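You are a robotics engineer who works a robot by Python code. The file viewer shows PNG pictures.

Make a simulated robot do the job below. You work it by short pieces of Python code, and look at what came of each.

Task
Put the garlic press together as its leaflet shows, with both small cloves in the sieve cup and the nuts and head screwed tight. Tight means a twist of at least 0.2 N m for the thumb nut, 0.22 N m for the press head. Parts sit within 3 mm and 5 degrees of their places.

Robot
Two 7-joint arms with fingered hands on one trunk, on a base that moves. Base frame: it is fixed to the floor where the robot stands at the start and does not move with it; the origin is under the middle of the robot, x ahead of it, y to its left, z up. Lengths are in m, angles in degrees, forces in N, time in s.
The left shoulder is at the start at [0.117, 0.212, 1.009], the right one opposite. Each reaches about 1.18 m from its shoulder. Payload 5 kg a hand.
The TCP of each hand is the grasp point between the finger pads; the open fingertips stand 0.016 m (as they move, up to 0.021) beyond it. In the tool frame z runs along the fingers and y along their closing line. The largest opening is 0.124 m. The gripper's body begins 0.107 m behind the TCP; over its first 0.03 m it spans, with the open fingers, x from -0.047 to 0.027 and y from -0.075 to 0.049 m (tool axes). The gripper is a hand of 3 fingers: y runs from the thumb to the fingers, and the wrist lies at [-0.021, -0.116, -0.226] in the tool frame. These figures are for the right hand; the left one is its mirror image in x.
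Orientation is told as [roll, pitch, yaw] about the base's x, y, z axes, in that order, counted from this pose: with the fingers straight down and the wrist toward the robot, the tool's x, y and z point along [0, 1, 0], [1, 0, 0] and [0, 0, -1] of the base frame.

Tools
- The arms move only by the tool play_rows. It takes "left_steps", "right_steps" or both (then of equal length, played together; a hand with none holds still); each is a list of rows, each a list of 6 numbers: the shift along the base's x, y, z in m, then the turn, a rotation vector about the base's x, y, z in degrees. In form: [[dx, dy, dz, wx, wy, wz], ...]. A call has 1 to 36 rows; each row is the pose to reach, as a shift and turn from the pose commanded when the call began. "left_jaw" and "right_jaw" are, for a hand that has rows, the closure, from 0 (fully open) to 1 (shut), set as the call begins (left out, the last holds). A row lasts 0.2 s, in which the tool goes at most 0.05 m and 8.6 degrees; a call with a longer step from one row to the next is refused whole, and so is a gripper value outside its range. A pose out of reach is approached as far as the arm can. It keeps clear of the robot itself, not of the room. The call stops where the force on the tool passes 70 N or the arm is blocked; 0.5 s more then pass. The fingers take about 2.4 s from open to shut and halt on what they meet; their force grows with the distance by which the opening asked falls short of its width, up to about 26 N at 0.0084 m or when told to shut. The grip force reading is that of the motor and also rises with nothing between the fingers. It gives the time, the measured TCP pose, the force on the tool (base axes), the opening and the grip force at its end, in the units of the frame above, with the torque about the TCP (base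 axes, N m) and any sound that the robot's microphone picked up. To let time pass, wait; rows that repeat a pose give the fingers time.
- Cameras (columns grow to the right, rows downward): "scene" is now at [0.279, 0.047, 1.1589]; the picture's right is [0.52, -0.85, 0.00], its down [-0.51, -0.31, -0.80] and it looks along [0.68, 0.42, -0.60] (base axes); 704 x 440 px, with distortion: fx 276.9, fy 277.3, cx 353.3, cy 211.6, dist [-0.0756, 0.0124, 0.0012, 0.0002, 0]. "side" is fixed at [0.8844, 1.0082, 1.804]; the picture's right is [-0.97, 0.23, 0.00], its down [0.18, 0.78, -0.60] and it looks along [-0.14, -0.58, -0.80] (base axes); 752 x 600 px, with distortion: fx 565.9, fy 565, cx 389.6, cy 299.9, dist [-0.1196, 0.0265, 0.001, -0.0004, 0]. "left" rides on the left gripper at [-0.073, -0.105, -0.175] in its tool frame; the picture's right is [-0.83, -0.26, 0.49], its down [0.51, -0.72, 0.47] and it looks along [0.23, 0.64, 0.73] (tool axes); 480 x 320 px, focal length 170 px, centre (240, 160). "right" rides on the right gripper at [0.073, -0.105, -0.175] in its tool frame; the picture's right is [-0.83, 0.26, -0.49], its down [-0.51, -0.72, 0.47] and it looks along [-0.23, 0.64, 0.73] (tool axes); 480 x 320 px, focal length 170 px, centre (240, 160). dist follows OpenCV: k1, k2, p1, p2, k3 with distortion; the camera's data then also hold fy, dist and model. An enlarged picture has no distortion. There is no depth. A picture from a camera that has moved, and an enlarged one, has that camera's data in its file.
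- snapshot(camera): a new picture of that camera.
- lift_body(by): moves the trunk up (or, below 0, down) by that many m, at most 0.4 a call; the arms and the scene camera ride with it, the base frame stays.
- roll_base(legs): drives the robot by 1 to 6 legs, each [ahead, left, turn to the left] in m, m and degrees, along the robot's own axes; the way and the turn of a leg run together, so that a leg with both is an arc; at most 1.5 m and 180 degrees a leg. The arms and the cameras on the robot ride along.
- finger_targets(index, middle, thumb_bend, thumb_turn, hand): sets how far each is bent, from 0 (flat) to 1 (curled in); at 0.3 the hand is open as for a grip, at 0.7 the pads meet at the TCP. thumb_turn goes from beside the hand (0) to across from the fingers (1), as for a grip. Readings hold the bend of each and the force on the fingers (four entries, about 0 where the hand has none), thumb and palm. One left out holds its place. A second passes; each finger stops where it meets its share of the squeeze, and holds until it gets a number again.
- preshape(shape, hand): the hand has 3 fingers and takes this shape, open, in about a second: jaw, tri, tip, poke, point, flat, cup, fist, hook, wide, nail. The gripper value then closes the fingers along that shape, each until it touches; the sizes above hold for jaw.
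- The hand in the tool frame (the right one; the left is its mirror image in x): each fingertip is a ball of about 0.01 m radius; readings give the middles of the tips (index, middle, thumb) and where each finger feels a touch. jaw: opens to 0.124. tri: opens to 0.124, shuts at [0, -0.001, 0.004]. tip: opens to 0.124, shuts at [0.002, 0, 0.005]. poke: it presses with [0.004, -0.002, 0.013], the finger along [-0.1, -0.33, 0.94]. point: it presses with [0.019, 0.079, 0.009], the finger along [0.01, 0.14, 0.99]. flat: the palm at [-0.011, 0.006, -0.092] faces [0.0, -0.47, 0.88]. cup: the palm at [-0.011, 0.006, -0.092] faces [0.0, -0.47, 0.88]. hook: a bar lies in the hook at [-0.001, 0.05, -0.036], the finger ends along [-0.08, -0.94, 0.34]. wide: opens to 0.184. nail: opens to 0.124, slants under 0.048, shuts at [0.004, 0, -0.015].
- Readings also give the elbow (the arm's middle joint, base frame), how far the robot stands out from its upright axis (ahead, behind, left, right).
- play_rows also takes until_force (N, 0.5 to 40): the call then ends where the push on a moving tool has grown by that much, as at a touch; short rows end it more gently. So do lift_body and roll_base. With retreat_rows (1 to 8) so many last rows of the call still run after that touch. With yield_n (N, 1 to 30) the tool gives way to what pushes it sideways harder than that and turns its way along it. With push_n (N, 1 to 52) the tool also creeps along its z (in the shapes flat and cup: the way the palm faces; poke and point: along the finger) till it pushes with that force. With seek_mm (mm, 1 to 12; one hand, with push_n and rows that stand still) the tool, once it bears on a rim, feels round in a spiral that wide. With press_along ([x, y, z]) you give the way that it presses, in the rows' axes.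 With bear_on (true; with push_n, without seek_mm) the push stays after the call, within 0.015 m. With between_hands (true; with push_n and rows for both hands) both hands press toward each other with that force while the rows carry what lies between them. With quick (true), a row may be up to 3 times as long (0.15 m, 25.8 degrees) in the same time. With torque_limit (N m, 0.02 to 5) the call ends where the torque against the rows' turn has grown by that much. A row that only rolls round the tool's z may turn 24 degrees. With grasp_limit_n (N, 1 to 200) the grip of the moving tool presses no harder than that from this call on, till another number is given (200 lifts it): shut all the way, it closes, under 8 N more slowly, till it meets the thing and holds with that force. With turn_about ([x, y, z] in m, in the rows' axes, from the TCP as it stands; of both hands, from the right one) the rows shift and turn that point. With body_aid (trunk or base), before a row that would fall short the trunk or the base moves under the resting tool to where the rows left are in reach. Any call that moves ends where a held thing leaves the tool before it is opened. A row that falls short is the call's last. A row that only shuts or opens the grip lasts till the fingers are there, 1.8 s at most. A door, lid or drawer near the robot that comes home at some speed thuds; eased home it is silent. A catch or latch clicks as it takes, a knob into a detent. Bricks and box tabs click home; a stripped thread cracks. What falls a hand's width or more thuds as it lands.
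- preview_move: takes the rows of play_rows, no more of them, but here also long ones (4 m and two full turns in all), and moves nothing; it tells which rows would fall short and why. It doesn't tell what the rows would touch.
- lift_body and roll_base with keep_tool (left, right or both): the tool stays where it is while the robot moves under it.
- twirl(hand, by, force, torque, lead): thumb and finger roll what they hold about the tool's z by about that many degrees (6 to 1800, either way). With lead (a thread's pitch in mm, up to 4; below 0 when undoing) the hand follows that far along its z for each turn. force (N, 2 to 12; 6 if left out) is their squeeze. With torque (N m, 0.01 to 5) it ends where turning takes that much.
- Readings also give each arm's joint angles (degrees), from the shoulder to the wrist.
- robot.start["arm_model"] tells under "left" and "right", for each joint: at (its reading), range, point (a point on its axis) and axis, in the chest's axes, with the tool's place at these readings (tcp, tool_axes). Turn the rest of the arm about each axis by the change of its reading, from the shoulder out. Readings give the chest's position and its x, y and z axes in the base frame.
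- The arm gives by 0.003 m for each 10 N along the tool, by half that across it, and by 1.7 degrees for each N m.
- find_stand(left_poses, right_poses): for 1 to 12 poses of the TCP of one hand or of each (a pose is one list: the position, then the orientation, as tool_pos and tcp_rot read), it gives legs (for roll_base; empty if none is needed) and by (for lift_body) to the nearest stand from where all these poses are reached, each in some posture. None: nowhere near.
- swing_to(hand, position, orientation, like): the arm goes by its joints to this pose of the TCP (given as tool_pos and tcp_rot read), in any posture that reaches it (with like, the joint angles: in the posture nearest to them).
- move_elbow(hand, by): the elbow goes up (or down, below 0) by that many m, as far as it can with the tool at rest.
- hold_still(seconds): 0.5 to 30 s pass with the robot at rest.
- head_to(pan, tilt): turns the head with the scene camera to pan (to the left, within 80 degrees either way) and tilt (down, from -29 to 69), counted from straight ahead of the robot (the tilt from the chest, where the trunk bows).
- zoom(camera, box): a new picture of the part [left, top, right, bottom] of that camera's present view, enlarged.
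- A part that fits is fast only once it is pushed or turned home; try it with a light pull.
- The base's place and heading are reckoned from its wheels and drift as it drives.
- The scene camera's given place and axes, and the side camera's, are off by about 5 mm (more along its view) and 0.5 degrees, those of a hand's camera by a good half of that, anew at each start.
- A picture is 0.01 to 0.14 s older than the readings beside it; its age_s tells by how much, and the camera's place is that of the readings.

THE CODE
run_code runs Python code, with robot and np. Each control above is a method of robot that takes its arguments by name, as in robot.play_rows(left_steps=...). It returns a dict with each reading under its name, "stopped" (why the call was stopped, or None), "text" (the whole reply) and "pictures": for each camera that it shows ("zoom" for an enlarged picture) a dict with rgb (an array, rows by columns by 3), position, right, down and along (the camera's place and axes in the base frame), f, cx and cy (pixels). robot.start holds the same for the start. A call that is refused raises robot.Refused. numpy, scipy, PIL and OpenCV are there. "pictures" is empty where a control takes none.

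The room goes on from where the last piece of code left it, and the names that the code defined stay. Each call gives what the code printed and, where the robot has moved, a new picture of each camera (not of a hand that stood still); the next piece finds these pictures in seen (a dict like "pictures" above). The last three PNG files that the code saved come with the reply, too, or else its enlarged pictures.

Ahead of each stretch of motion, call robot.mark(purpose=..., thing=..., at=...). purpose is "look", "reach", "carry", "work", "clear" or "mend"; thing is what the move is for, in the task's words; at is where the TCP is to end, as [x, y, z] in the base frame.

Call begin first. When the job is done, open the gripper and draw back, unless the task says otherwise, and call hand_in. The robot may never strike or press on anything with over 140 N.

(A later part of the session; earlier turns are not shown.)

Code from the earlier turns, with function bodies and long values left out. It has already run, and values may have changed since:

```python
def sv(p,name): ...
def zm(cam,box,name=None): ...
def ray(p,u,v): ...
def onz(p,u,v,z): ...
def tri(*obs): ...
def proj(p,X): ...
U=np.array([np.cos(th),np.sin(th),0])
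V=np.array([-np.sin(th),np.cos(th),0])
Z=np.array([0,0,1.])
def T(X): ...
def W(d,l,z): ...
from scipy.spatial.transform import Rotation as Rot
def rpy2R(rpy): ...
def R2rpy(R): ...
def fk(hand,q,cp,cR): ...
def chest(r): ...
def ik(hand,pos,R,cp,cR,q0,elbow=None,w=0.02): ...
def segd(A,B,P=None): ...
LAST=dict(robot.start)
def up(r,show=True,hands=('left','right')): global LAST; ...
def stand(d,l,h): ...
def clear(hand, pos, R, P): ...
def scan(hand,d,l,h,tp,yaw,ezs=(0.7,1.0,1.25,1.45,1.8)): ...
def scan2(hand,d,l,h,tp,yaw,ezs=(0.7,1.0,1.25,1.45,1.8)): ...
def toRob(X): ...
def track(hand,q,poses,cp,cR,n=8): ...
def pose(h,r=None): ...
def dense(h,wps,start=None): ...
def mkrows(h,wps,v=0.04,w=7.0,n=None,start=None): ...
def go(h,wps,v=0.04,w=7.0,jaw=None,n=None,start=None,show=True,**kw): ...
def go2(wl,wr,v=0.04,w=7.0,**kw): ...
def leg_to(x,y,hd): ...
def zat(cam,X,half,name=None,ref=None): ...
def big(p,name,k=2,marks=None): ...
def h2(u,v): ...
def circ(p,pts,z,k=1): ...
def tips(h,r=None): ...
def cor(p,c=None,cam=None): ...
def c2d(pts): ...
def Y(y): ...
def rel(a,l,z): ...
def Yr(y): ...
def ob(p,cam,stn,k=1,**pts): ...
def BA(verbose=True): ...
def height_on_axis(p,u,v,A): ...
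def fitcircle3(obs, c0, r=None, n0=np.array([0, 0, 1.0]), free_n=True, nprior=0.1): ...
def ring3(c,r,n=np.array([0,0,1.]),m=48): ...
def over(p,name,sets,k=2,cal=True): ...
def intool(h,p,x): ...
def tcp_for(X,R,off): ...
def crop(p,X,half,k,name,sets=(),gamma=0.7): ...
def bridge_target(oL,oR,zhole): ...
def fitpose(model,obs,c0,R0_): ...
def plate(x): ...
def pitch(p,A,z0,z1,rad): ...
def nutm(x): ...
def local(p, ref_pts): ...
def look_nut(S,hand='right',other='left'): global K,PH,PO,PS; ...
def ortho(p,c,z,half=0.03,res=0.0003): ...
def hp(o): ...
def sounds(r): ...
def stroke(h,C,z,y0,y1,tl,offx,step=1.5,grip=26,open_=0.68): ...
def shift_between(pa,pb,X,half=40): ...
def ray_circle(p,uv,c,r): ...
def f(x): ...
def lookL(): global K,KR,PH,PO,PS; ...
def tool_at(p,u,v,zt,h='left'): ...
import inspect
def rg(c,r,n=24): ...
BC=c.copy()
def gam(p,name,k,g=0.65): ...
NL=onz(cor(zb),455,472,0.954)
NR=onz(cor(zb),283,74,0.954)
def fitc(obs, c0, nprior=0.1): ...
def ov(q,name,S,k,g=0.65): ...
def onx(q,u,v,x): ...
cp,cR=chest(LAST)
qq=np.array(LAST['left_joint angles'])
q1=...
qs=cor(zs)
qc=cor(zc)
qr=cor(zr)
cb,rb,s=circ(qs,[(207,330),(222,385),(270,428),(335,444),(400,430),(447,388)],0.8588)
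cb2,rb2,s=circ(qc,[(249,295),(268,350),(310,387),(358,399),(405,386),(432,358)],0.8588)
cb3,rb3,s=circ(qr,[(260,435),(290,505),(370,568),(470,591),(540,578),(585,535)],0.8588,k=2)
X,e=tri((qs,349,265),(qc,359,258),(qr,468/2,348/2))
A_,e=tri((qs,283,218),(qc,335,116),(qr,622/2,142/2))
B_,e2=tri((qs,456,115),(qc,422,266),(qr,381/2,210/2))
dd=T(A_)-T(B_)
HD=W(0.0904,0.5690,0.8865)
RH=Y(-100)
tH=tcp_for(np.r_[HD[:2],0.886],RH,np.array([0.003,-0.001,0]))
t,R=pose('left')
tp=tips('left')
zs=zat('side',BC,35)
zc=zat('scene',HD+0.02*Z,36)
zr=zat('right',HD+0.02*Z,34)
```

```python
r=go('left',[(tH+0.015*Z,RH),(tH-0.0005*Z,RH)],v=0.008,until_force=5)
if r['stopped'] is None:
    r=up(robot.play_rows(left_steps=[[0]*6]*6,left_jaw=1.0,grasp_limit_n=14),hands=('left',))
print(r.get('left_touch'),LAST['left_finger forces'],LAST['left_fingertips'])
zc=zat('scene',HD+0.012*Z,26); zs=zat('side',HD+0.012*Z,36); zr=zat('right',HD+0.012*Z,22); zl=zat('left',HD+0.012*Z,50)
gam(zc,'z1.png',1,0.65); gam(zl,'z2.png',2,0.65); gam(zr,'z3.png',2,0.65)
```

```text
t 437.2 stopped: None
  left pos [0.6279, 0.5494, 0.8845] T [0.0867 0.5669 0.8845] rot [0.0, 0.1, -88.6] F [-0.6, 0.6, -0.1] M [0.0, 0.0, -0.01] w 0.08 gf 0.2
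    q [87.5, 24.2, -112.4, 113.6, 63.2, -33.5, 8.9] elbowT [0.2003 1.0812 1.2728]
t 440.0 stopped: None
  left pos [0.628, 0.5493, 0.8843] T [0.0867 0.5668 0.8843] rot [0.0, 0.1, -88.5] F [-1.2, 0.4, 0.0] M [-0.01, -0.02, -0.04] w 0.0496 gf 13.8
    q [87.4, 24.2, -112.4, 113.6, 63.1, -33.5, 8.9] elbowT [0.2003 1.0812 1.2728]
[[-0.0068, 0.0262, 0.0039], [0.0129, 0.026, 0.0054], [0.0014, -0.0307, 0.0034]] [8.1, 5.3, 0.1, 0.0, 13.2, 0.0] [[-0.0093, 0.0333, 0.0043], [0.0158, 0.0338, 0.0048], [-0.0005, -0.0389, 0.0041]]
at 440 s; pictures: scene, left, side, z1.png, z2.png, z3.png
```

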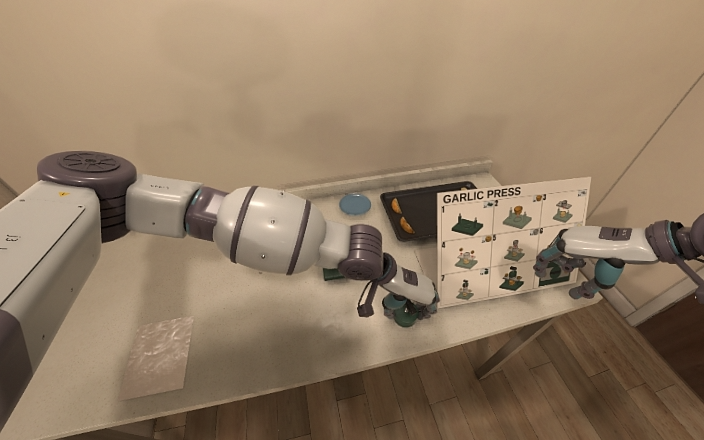

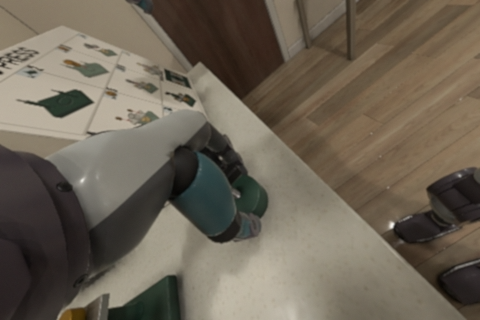

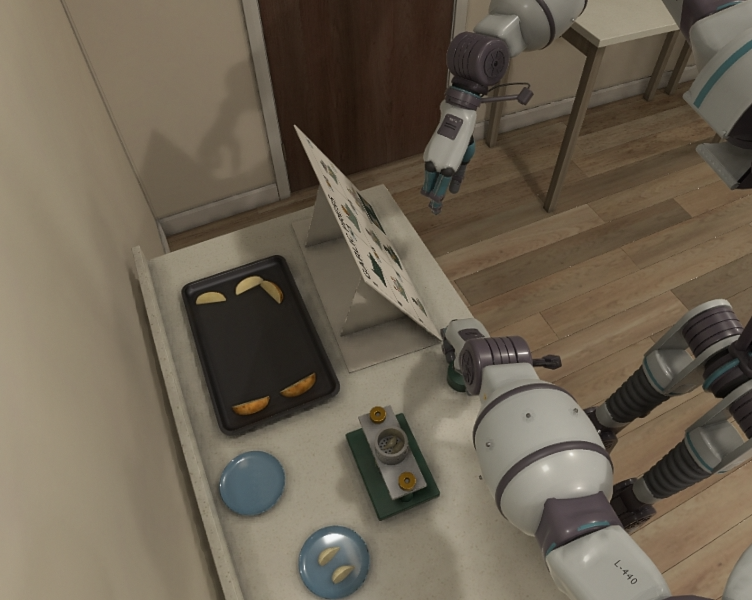

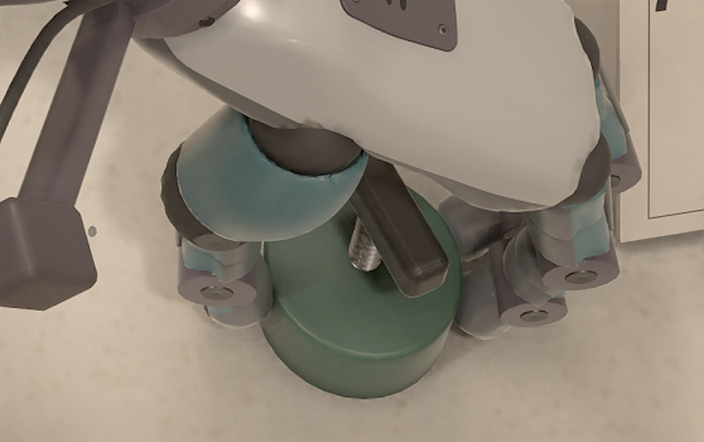

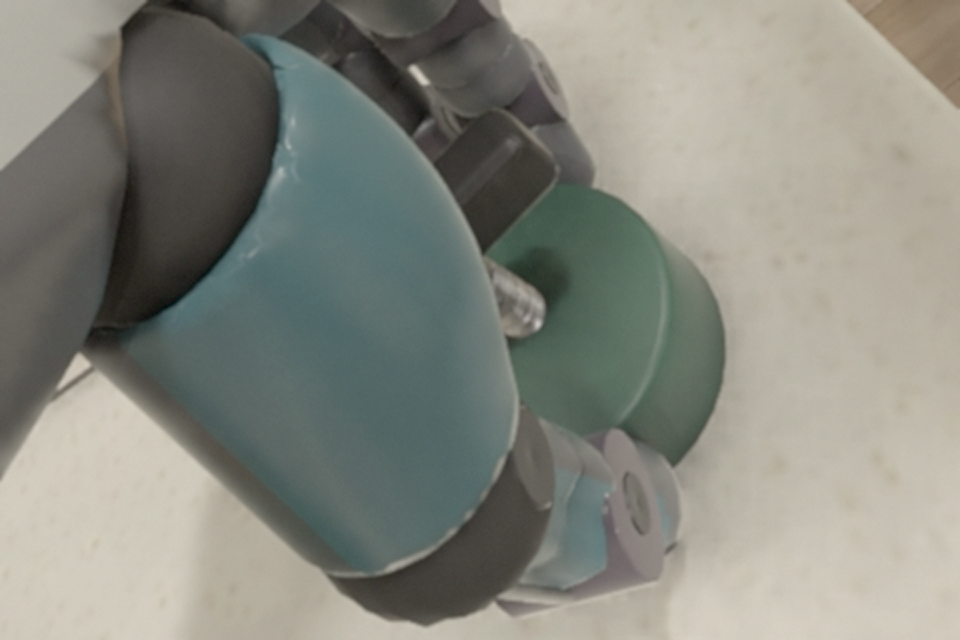

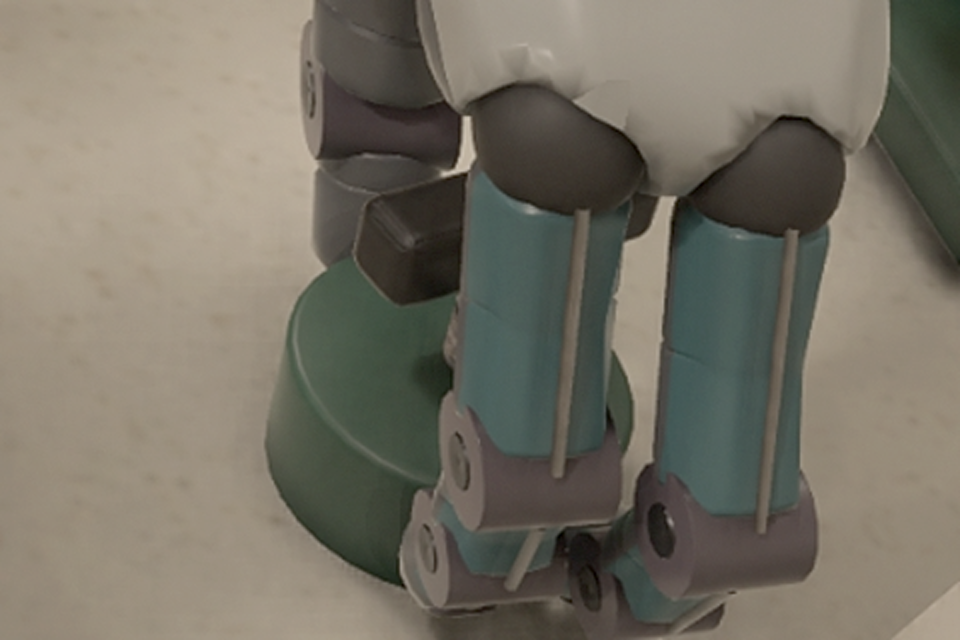

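```python
qc=cor(zc); cb,rb,s=circ(qc,[(273,350),(315,387),(363,398),(410,385),(437,357)],0.8588); X=onz(qc,364,257,0.8905); print(T(cb),rb,T(X))
t,R=pose('left'); c=np.r_[(X[:2]+np.array([0.0,0.0])),0.8588]; offH=R.T@(c-t); print(offH)
Rz=lambda a: Rot.from_euler('z',a,degrees=True).as_matrix()
R0=Rz(118)@R
ab=tcp_for(np.r_[BC[:2],0.9755+0.007],R0,offH)
robot.mark(purpose='carry',thing='press head',at=[float(x) for x in ab-0.024*Z])
r=go('left',[(t+0.022*Z+0.002*V,R),(W(0.105,0.595,0.965),Rz(22)@R),(W(0.17,0.635,1.012),Rz(62)@R),(ab+0.012*Z-0.03*U-0.006*V,Rz(102)@R),(ab+0.004*Z-0.002*U,Rz(116)@R),(ab,R0)],v=0.025,w=7.5)
print(r.get('left_touch'),LAST['left_finger forces'],LAST['left_fingertips'],sounds(r))
t,R=pose('left'); Cb=t+R@offH; print('cap bottom',T(Cb))
Xc=BC+0.025*Z
zc=zat('scene',Xc,25); zs=zat('side',Xc,40); zr=zat('right',Xc,20); zl=zat('left',Xc,50)
gam(zc,'z1.png',1,0.65); gam(zs,'z2.png',1,0.65); gam(zr,'z3.png',2,0.65)
```

```text
[0.0907 0.5675 0.8588] 0.029157342357296463 [0.0901 0.5677 0.8905]
[ 0.0031 -0.0015  0.0255]
t 444.9 stopped: None
  left pos [0.8069, 0.6855, 1.0082] T [0.2889 0.6653 1.0082] rot [0.0, -0.3, -0.2] F [1.0, 1.4, -1.5] M [0.01, -0.02, 0.01] w 0.0496 gf 14.2
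    q [92.1, 32.2, -100.9, 117.3, 40.4, -78.9, 92.3] elbowT [0.1949 1.1427 1.3192]
[[-0.0059, 0.0258, 0.0039], [0.0128, 0.0252, 0.005], [0.0007, -0.0311, 0.0031]] [8.0, 5.4, 0.0, 0.1, 13.0, 0.1] [[-0.0093, 0.0333, 0.0043], [0.0158, 0.0338, 0.0048], [-0.0005, -0.0389, 0.0041]] []
cap bottom [0.2866 0.6678 0.9827]
at 445 s; pictures: scene, left, side, z1.png, z2.png, z3.png
```

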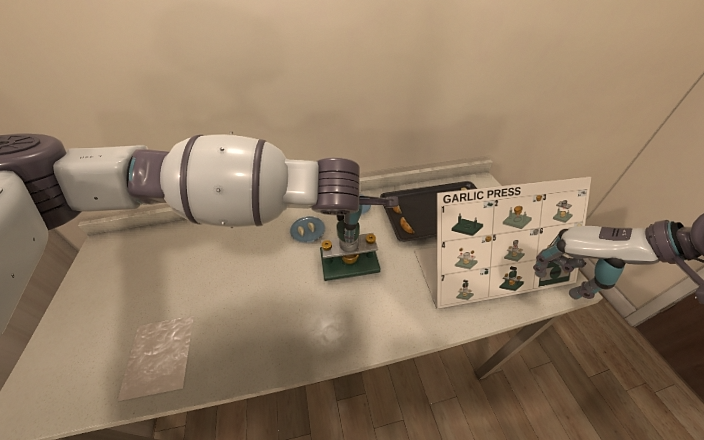

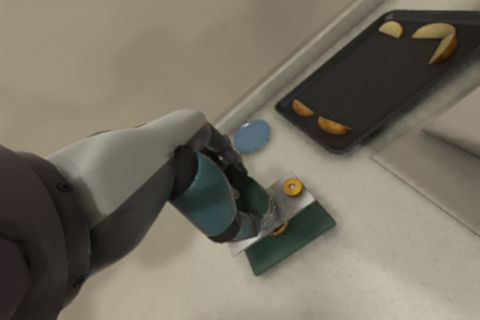

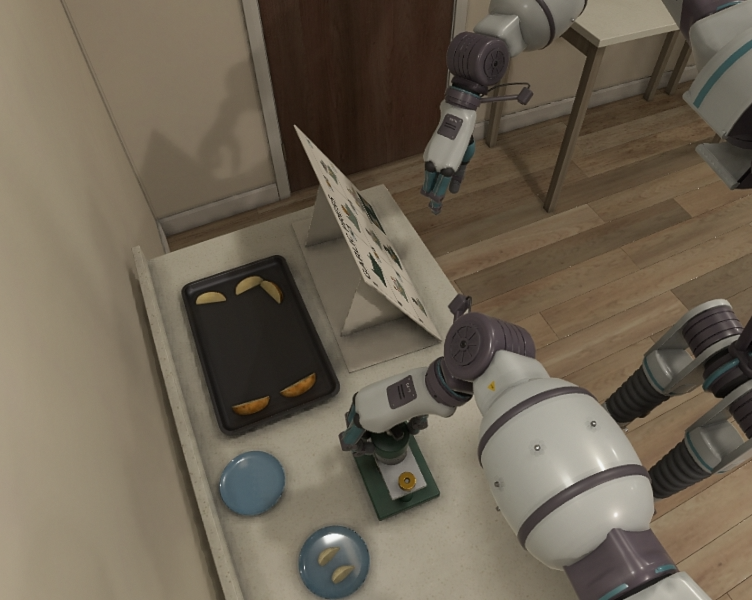

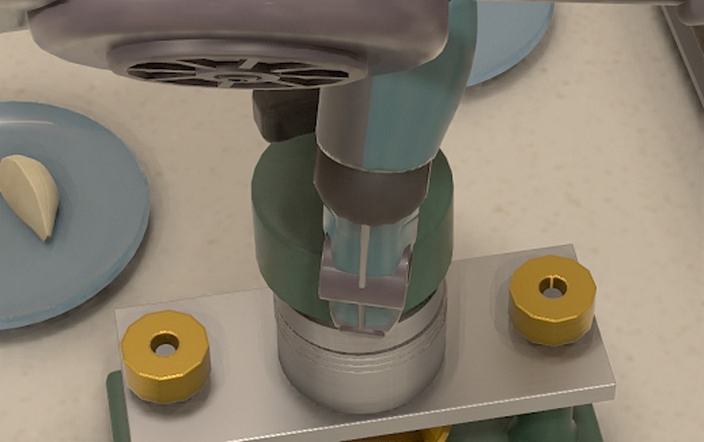

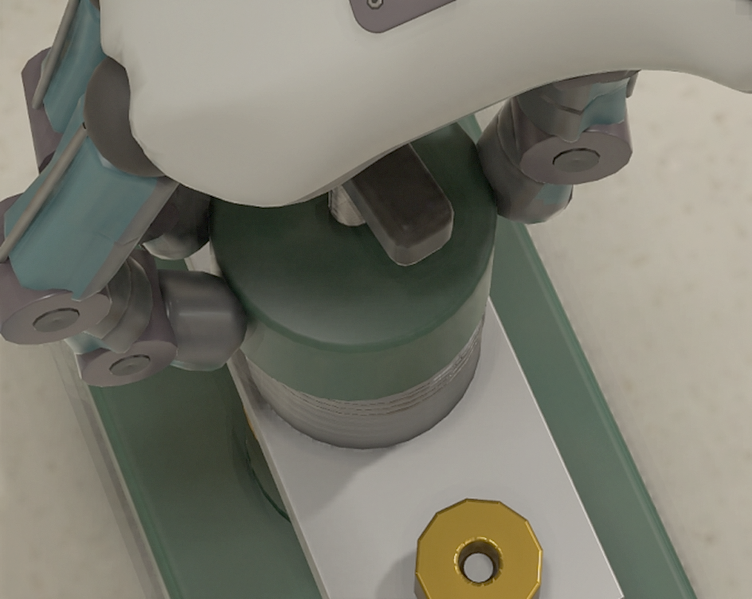

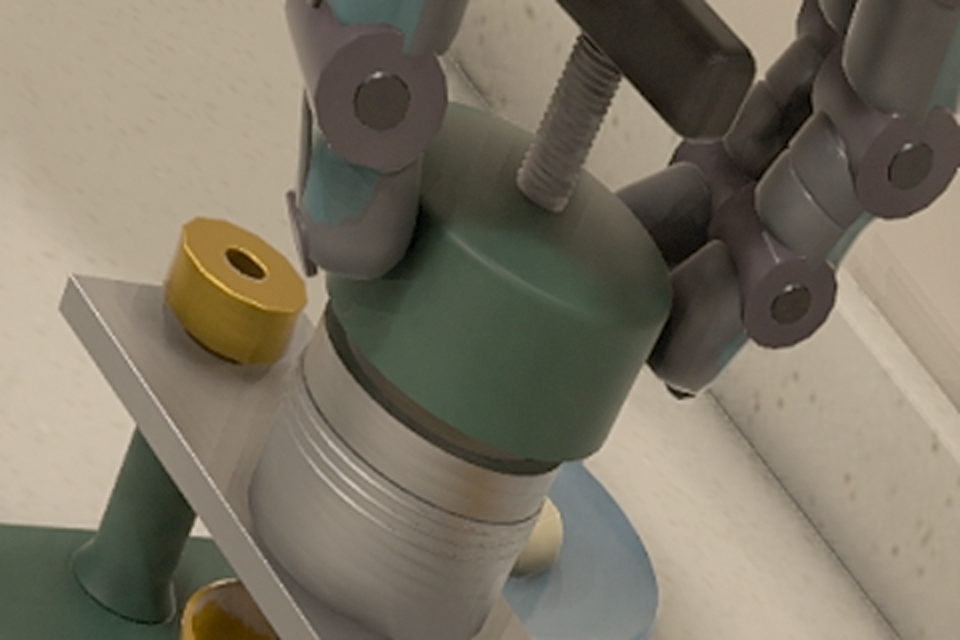

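```python
print(r['text'][:700]); print(r['text'][-500:])
print(R2rpy(R0) if 'R2rpy' in globals() else None)
```

```text
time: 444.9
left_tool_pos: [0.8069, 0.6855, 1.0082]
left_tcp_rot: [0.0, -0.3, -0.2]
left_contact_force: [1.0, 1.4, -1.5]
left_moment: [0.01, -0.02, 0.01]
left_grip_width: 0.0496
left_grasp_force: 14.2
left_shape: jaw
left_bend: [0.55, 0.55, 0.54, 1.0]
left_finger forces: [8.0, 5.4, 0.0, 0.1, 13.0, 0.1]
left_fingertips: [[-0.0093, 0.0333, 0.0043], [0.0158, 0.0338, 0.0048], [-0.0005, -0.0389, 0.0041]]
left_touch: [[-0.0059, 0.0258, 0.0039], [0.0128, 0.0252, 0.005], [0.0007, -0.0311, 0.0031]]
left_joint angles: [92.1, 32.2, -100.9, 117.3, 40.4, -78.9, 92.3]
left_elbow: [0.6212, 1.1352, 1.3192]
right_tool_pos: [0.5965, 0.2718, 1.0618]
right_tcp_rot: [0.1, -0.2, 43.5]
right_contact_force: [0.2, 0
0.0031, -0.0569], [0.0, -0.0349, 0.0036]]
right_joint angles: [63.7, 106.7, -74.6, 131.9, 100.2, -34.8, -24.4]
right_elbow: [0.1462, 0.0069, 1.4412]
left joints allow a turn about the tool's z of: [240.0, -90.0]
trunk travel left (down, up): [-0.557, 0.007]
robot x, y, heading: [0.1985, 0.6909, 1.6]
stands out: [0.686, 0.26, 0.517, 0.761]
chest position: [0.1904, 0.6887, 1.375]
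chest axes: [[0.9886, 0.0238, -0.149], [-0.024, 0.9997, 0.0002], [0.1489, 0.0033, 0.9888]]
head pan, tilt: [-3.0, 45.0]
[0. 0. 0.]
at 445 s; pictures: none, as the robot has not moved
```

```python
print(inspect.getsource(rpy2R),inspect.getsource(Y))
R0=np.array([[0,1,0],[1,0,0],[0,0,-1.]])
import types
used=set()
for n_,f_ in list(globals().items()):
    if isinstance(f_,types.FunctionType) and n_ in ('go','go2','mkrows','dense','pose','tips','up','rpy2R','R2rpy','Y','W','T','track','fk','ik','clear','chest','zat','zm','proj','ray','cor','onz','tri','local','over','circ','ring3','sounds'):
        used|={x for x in f_.__code__.co_names if x in globals() and not isinstance(globals()[x],(types.FunctionType,types.ModuleType))}
print(used)
t,R=pose('left'); print(R.round(3)); Cb=t+R@offH; print(T(Cb))
qs=cor(zs); qc,dc=local(zc,[(NL,(165,344)),(NR,(553,287))]); qr,dr2=local(zr,[(NL,(246/2,263/2))]); print(dc,dr2,proj(qs,NL))
obs=[(qs,[(262,372),(305,394),(355,401),(410,391),(460,355)],1,0.0293,0.0),
     (qc,[(257,258),(272,292),(305,315),(425,305),(447,275)],1,0.0293,0.0),
     (qr,[(328,295),(350,343),(410,402),(480,445),(550,462),(590,456)],2,0.0293,0.0),
     (qs,[(210,215),(497,200)],1,0.0293,-0.0277),(qc,[(251,190),(454,190),(275,142)],1,0.0293,-0.0277),(qr,[(672,295),(620,195),(455,103)],2,0.0293,-0.0277)]
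c,n,e=fitc(obs,Cb); print(T(c),(n@U*57.3,n@V*57.3),e,'barrel',T(BC))
Xs,e=tri((qs,349,208),(qr,543/2,193/2)); print('stem',T(Xs),e)
S=[ring3(c,0.0293,n),ring3(c+0.0277*n,0.0293,n),ring3(BC+0.0102*Z,0.0253),ring3(BC,0.0262)]
ov(qs,'z1.png',S,1); ov(qc,'z2.png',S,1); ov(qr,'z3.png',S,2)
```

```text
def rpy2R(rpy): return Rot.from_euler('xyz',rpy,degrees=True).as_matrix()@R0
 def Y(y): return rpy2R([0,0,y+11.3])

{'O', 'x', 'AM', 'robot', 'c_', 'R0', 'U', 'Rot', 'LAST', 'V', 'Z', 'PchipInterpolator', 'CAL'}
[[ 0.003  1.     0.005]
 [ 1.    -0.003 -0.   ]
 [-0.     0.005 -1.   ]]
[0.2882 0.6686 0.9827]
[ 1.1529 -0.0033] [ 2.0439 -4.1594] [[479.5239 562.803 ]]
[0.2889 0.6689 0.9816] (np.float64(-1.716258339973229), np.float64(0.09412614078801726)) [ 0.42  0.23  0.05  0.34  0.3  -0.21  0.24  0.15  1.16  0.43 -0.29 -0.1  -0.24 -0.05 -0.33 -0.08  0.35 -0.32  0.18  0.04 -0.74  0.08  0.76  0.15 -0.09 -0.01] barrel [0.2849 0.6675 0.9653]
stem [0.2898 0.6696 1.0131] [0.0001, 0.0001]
at 445 s; pictures: z1.png, z2.png, z3.png
```

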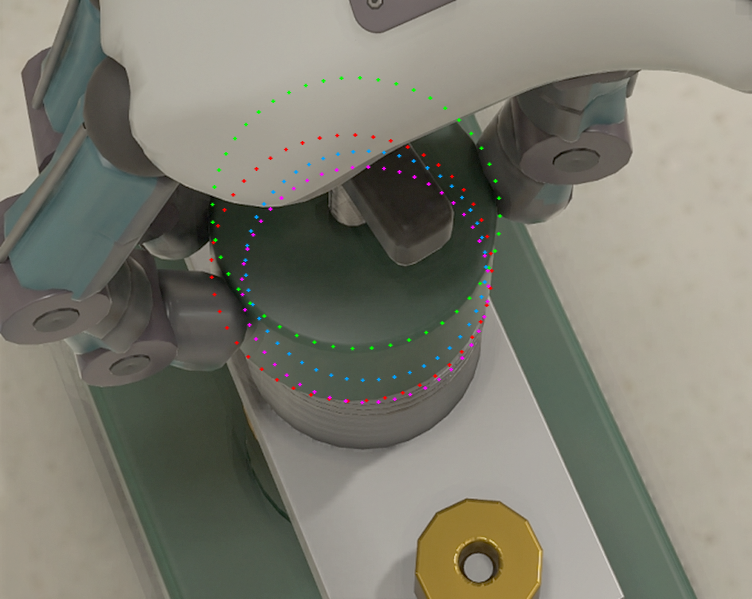

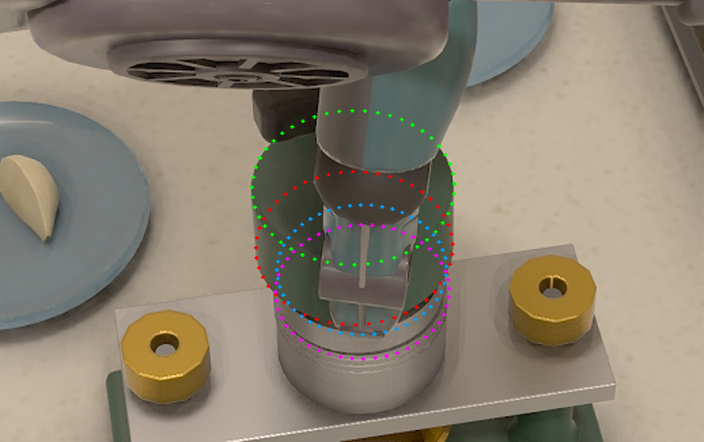

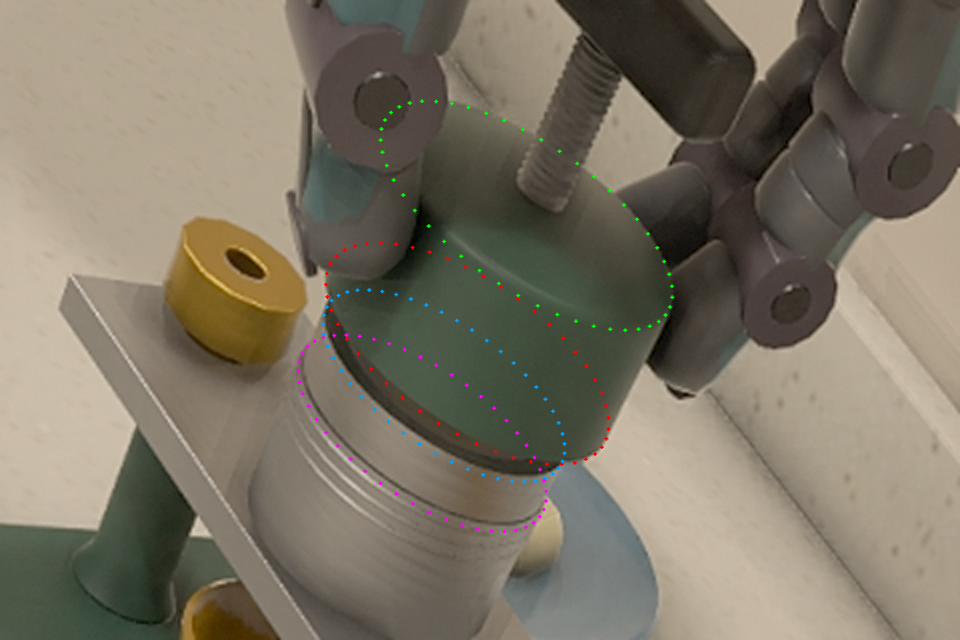

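```python
t,R=pose('left'); offH=R.T@(W(0.289,0.669,0.9816)-t); print(offH)
d=-0.0040*U-0.0013*V
r=up(robot.play_rows(left_steps=[list(0.6*d-0.001*Z)+[0,0,0],list(d-0.003*Z)+[0,0,0]]),hands=('left',))
t,R=pose('left'); Cb=t+R@offH; print('cap bottom',T(Cb))
zc=zat('scene',Xc,25); zs=zat('side',Xc,40); zr=zat('right',Xc,20)
qs=cor(zs); qc=dict(cor(zc)); qr=dict(cor(zr)); qr['cx']+=dr2[0]; qr['cy']+=dr2[1]; qc['cx']+=dc[0]; qc['cy']+=dc[1]
Ca=np.r_[BC[:2],Cb[2]]
S=[ring3(Ca,0.0293),ring3(Ca+0.0277*Z,0.0293),np.array([NL,NR,Ca+0.0317*Z])]
ov(qs,'z1.png',S,1); ov(qc,'z2.png',S,1); ov(qr,'z3.png',S,2)
```

```text
[ 0.0037 -0.0007  0.0266]
t 445.5 stopped: None
  left pos [0.8023, 0.6836, 1.0057] T [0.284  0.6643 1.0057] rot [0.1, -0.3, -0.3] F [0.0, 0.9, -0.3] M [0.01, 0.02, 0.02] w 0.0496 gf 13.9
    q [91.7, 32.1, -101.0, 117.7, 39.9, -79.3, 92.7] elbowT [0.1914 1.1452 1.3143]
cap bottom [0.2841 0.6681 0.9791]
at 446 s; pictures: scene, left, side, z1.png, z2.png, z3.png
```

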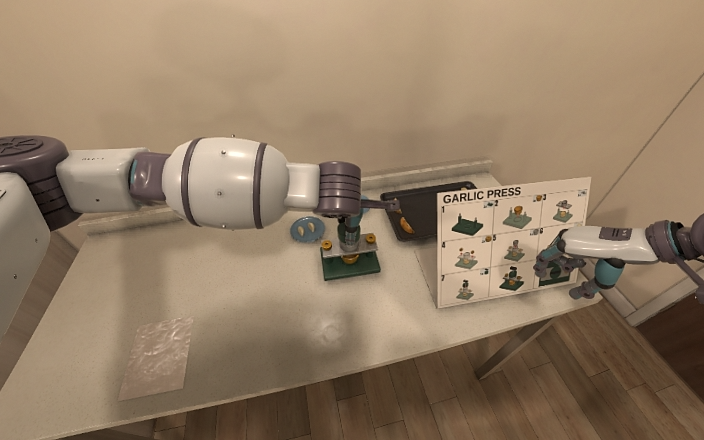

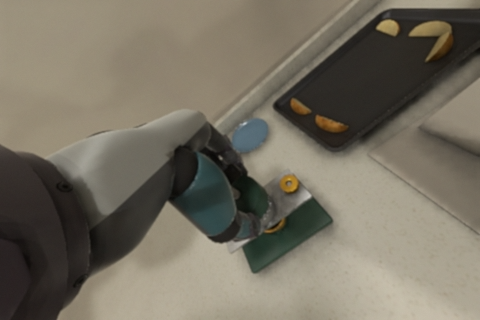

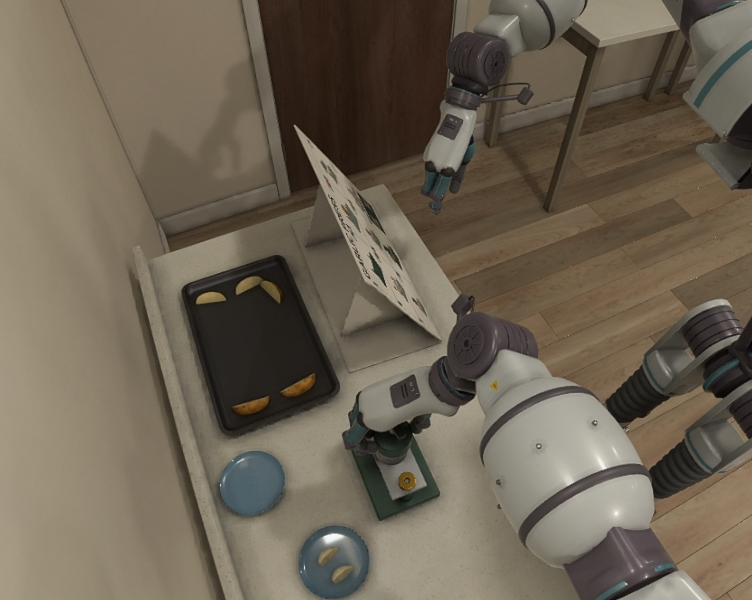

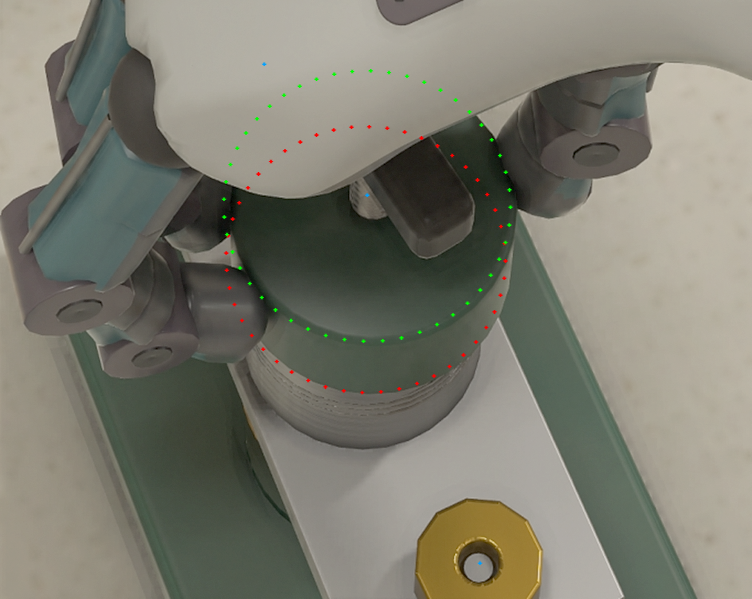

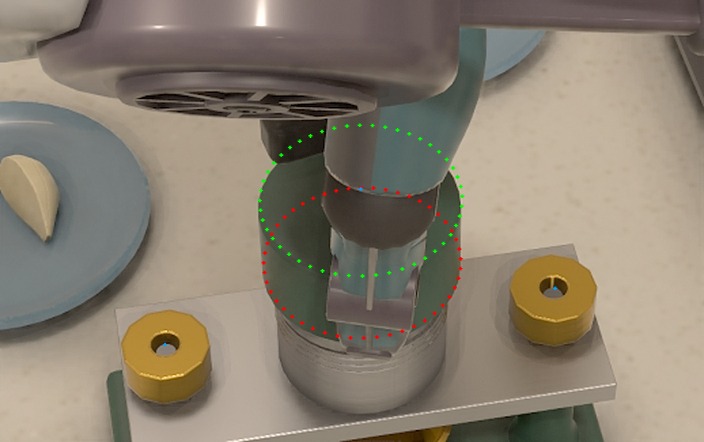

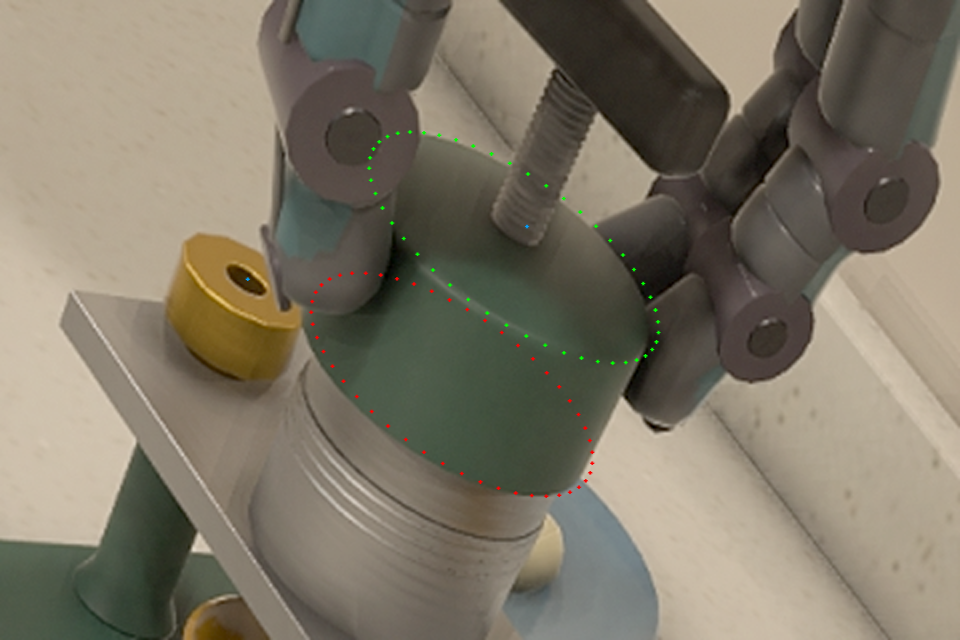

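```python
d=0.0011*U
rows=[list(d-0.001*Z)+[0,0,0]]+[list(d-z*Z)+[0,0,0] for z in np.arange(0.003,0.0235,0.002)]
r=up(robot.play_rows(left_steps=rows,until_force=4),hands=('left',))
t,R=pose('left'); Cb=t+R@offH; print('cap bottom',T(Cb),sounds(r))
def lookcap(zb,names=('z1.png','z2.png','z3.png')):
    global zc,zs,zr,qs,qc,qr
    zc=zat('scene',Xc,25); zs=zat('side',Xc,40); zr=zat('right',Xc,20)
    qs=cor(zs); qc=dict(cor(zc)); qr=dict(cor(zr)); qr['cx']+=dr2[0]; qr['cy']+=dr2[1]; qc['cx']+=dc[0]; qc['cy']+=dc[1]
    Ca=np.r_[BC[:2],zb]
    S=[ring3(Ca,0.0293),ring3(Ca+0.0277*Z,0.0293),np.array([NL,NR,Ca+0.0317*Z])]
    ov(qs,names[0],S,1); ov(qc,names[1],S,1); ov(qr,names[2],S,2)
lookcap(Cb[2])
```

```text
t 447.1 stopped: stopped in row 5 (left hand): the force on the tool changed by as much as was asked; the commanded pose now lies on the row's line, as far along as the tool got
  left pos [0.8023, 0.6841, 1.0016] T [0.2841 0.6648 1.0016] rot [0.0, -0.4, -0.3] F [0.9, -0.8, 0.7] M [0.04, -0.06, 0.01] w 0.0497 gf 13.9
    q [91.3, 32.1, -101.0, 117.6, 39.4, -79.2, 92.8] elbowT [0.1936 1.1462 1.3131]
cap bottom [0.2843 0.6685 0.975 ] []
at 447 s; pictures: scene, left, side, z1.png, z2.png, z3.png
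```

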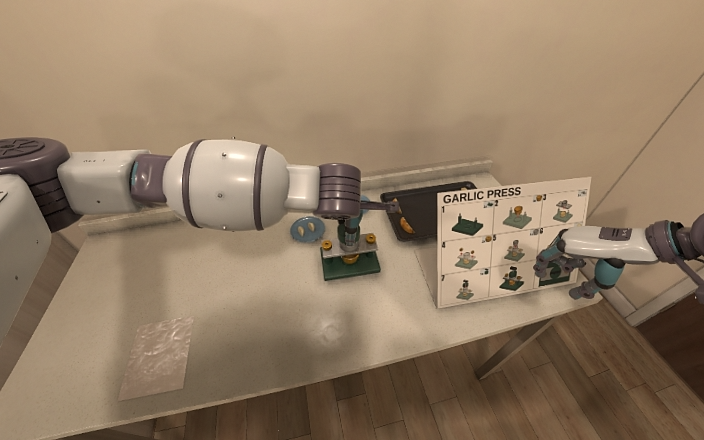

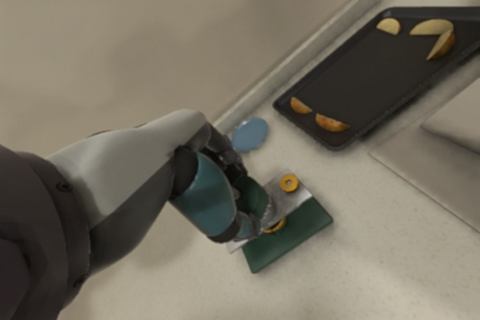

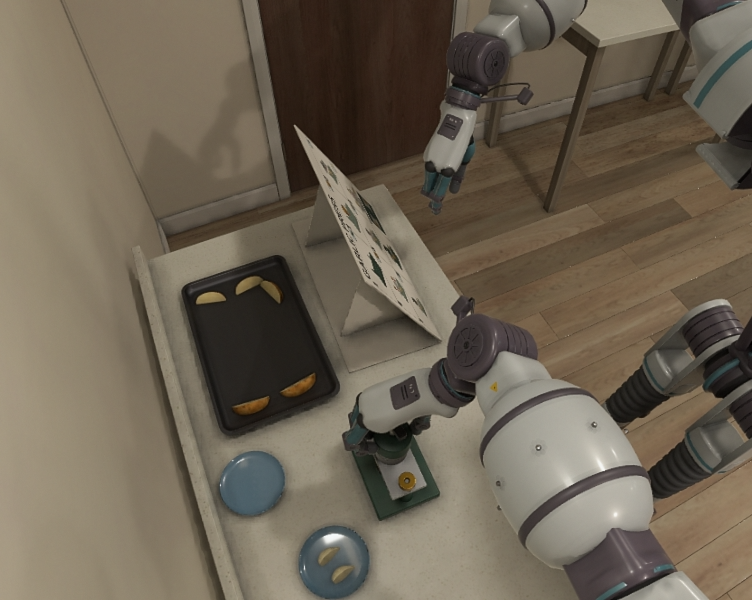

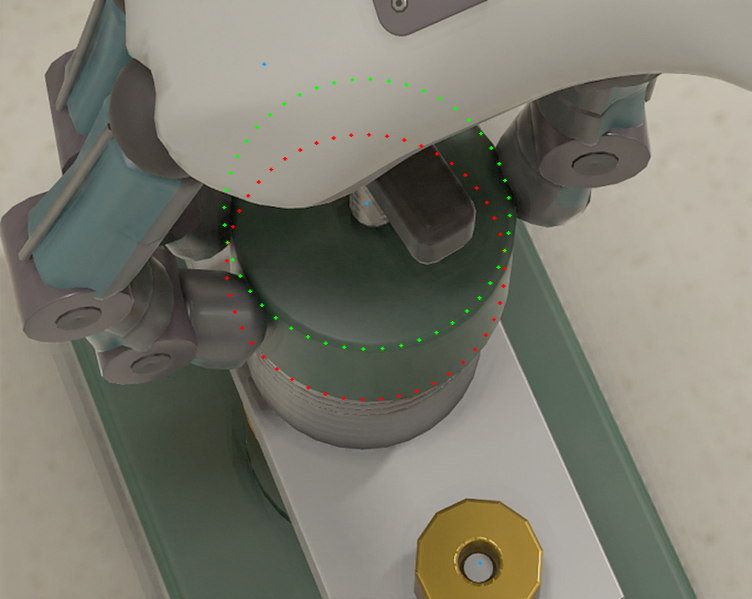

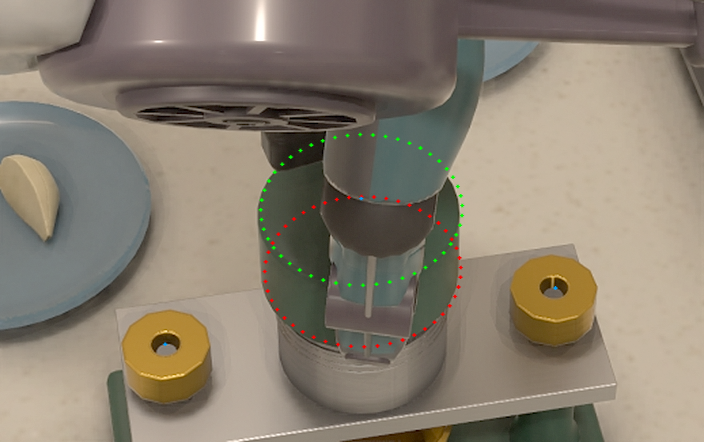

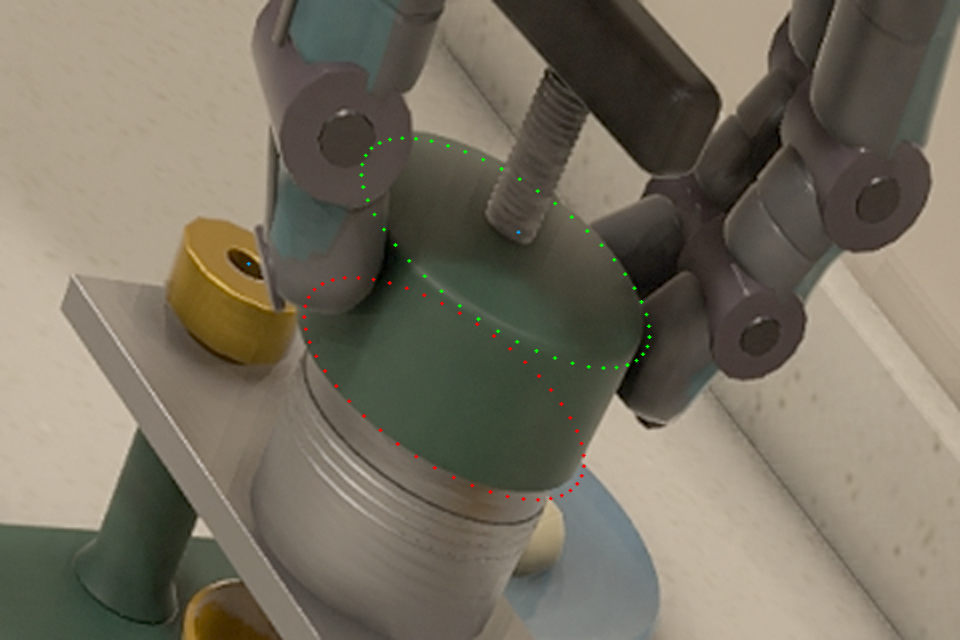

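```python
d=0.0013*U-0.0005*V
r=up(robot.play_rows(left_steps=[list(d+0.0005*Z)+[0,0,0]]),hands=('left',))
r=up(robot.play_rows(left_steps=[[0]*6]*3,push_n=4,seek_mm=3),hands=('left',))
print([l for l in r['text'].split('\n') if not l.startswith(('left_','right_','chest','stands','head','robot','trunk'))])
t,R=pose('left'); Cb=t+R@offH; print('cap bottom',T(Cb),sounds(r),r.get('left_touch'))
lookcap(Cb[2])
```

```text
t 447.6 stopped: None
  left pos [0.8051, 0.6851, 1.0018] T [0.287  0.6653 1.0018] rot [-0.2, -0.4, -0.3] F [-0.2, -0.2, -1.5] M [0.01, 0.0, 0.0] w 0.0498 gf 13.6
    q [91.4, 32.2, -100.9, 117.4, 39.6, -79.0, 92.5] elbowT [0.1936 1.1462 1.3131]
t 466.0 stopped: None
  left pos [0.8052, 0.6824, 0.9883] T [0.2866 0.6626 0.9883] rot [0.0, -0.4, -0.3] F [-2.0, 1.0, 3.9] M [0.05, -0.01, 0.06] w 0.0487 gf 13.8
    q [88.1, 32.1, -99.0, 116.5, 37.5, -79.7, 91.2] elbowT [0.1896 1.146  1.2912]
['time: 466.0', "left joints allow a turn about the tool's z of: [240.0, -90.0]", 'the left tool went since the first touch: [0.001, -0.0009, -0.001]']
cap bottom [0.2868 0.6663 0.9617] [] [[-0.0064, 0.0248, 0.002], [0.0134, 0.0246, 0.0055], [0.0016, -0.0324, 0.0023]]
at 466 s; pictures: scene, left, side, z1.png, z2.png, z3.png
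```

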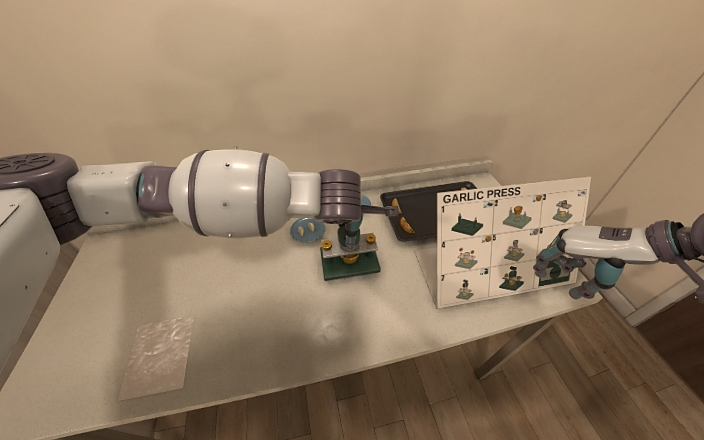

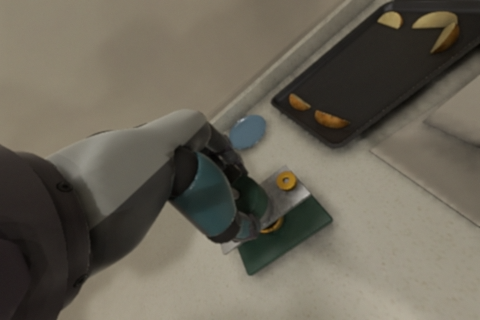

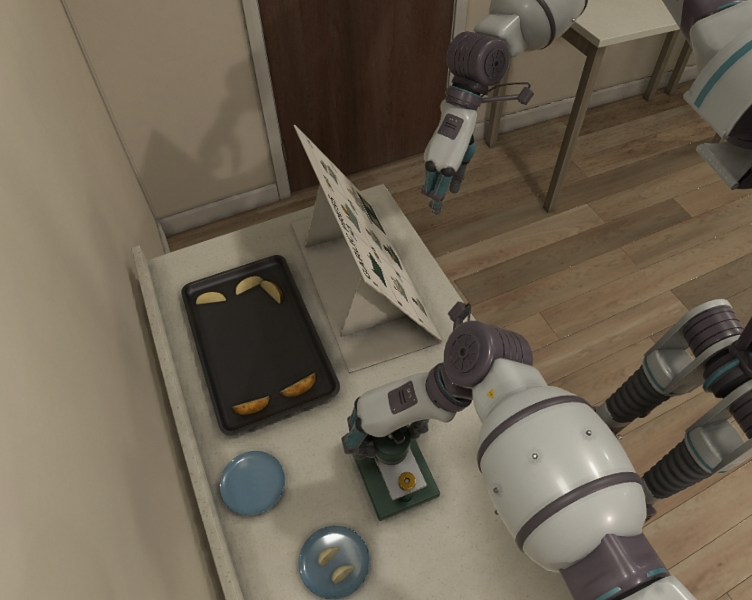

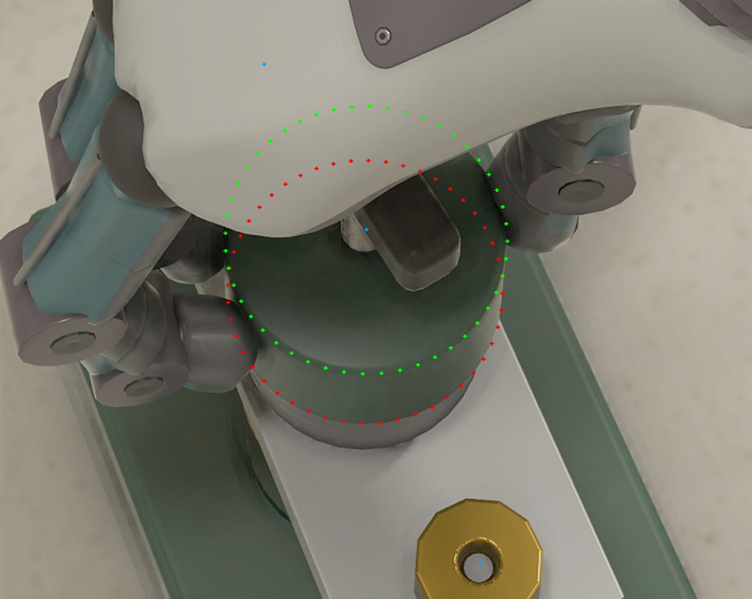

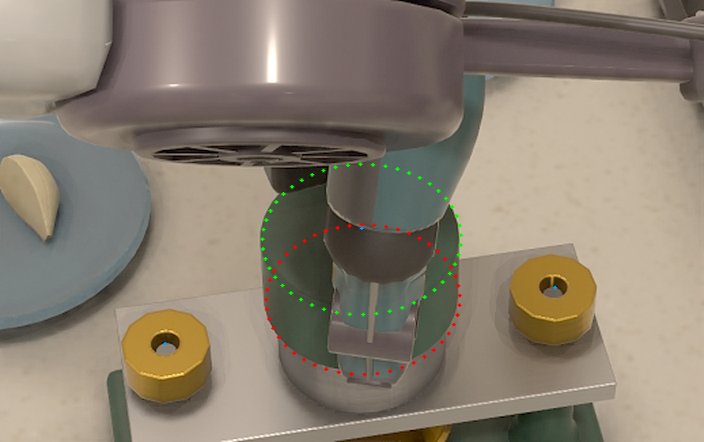

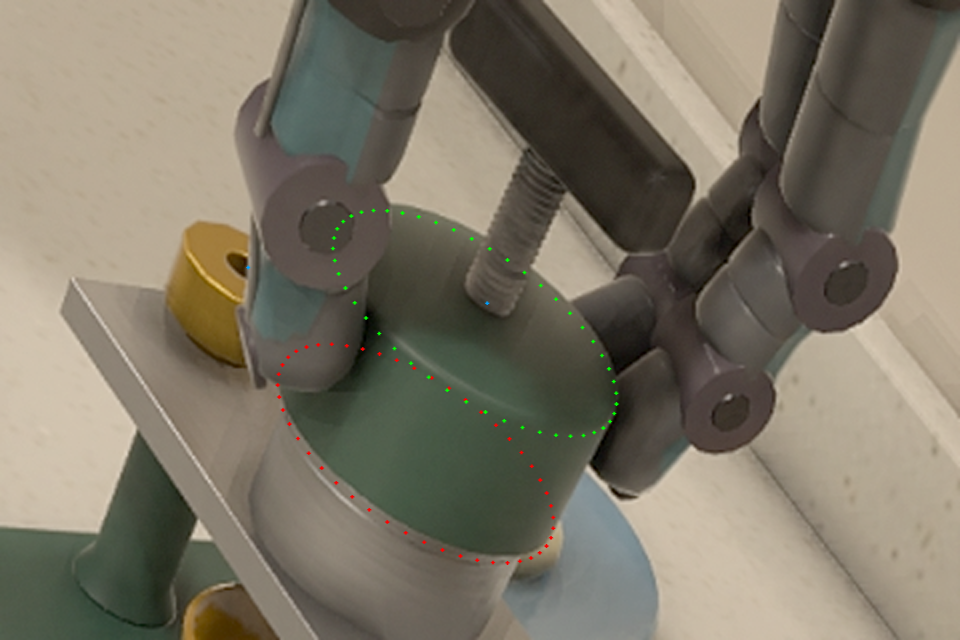

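```python
t,R=pose('left'); offA=np.array([0.0037,-0.002,0.0]); print(R.T@(BC-t))
pv=robot.preview_move(left_steps=[[0,0,0,0,0,-a] for a in (45,90,135,180)]); print(pv['text'][:400])
robot.mark(purpose='work',thing='press head',at=[float(x) for x in np.r_[BC[:2],0.978]])
def turnrows(tot,step=8.3,shift=np.zeros(3)):
    n=int(np.ceil(abs(tot)/step+0.8)); wt=np.ones(n); wt[0]=0.6; wt[-1]=0.6; f=np.cumsum(wt)/wt.sum()
    return [list(np.round(shift*x_,5))+[0,0,float(round(tot*x_,3))] for x_ in f]
def st(r):
    t,R=pose('left'); print('t',r['time'],r['stopped'],'axis',T(t+R@offA),'yaw',round(r['left_tcp_rot'][2]-11.3,1),'tilt',r['left_tcp_rot'][:2],'F',r['left_contact_force'],'M',r['left_moment'],'w',r['left_grip_width'],'gf',r['left_grasp_force'],sounds(r))
r=up(robot.play_rows(left_steps=turnrows(-90,shift=-0.0007*U+0.0004*V),turn_about=[float(x) for x in R@offA],push_n=4,torque_limit=0.2),show=False); st(r)
print(r.get('left_touch'),LAST['left_finger forces'],LAST['left_joint angles'])
t,R=pose('left'); Cb=t+R@offH
lookcap(Cb[2])
```

```text
[ 0.0045 -0.0028  0.023 ]
every row is in reach
left fingertips at the last pose, as now bent (base frame): [[0.775, 0.692, 0.981], [0.773, 0.669, 0.981], [0.845, 0.684, 0.983]]
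t 468.8 None axis [0.2852 0.6674 0.9876] yaw -101.5 tilt [0.2, -0.7] F [-1.0, -2.4, 1.9] M [-0.06, -0.05, 0.05] w 0.0487 gf 14.3 []
[[-0.0055, 0.0264, 0.0039], [0.0127, 0.0261, 0.0053], [0.0006, -0.0304, 0.0018]] [9.5, 6.6, 0.0, 0.1, 13.6, 0.0] [92.4, 37.1, -101.5, 100.7, 105.1, -43.7, -38.5]
at 469 s; pictures: scene, left, side, z1.png, z2.png, z3.png
```

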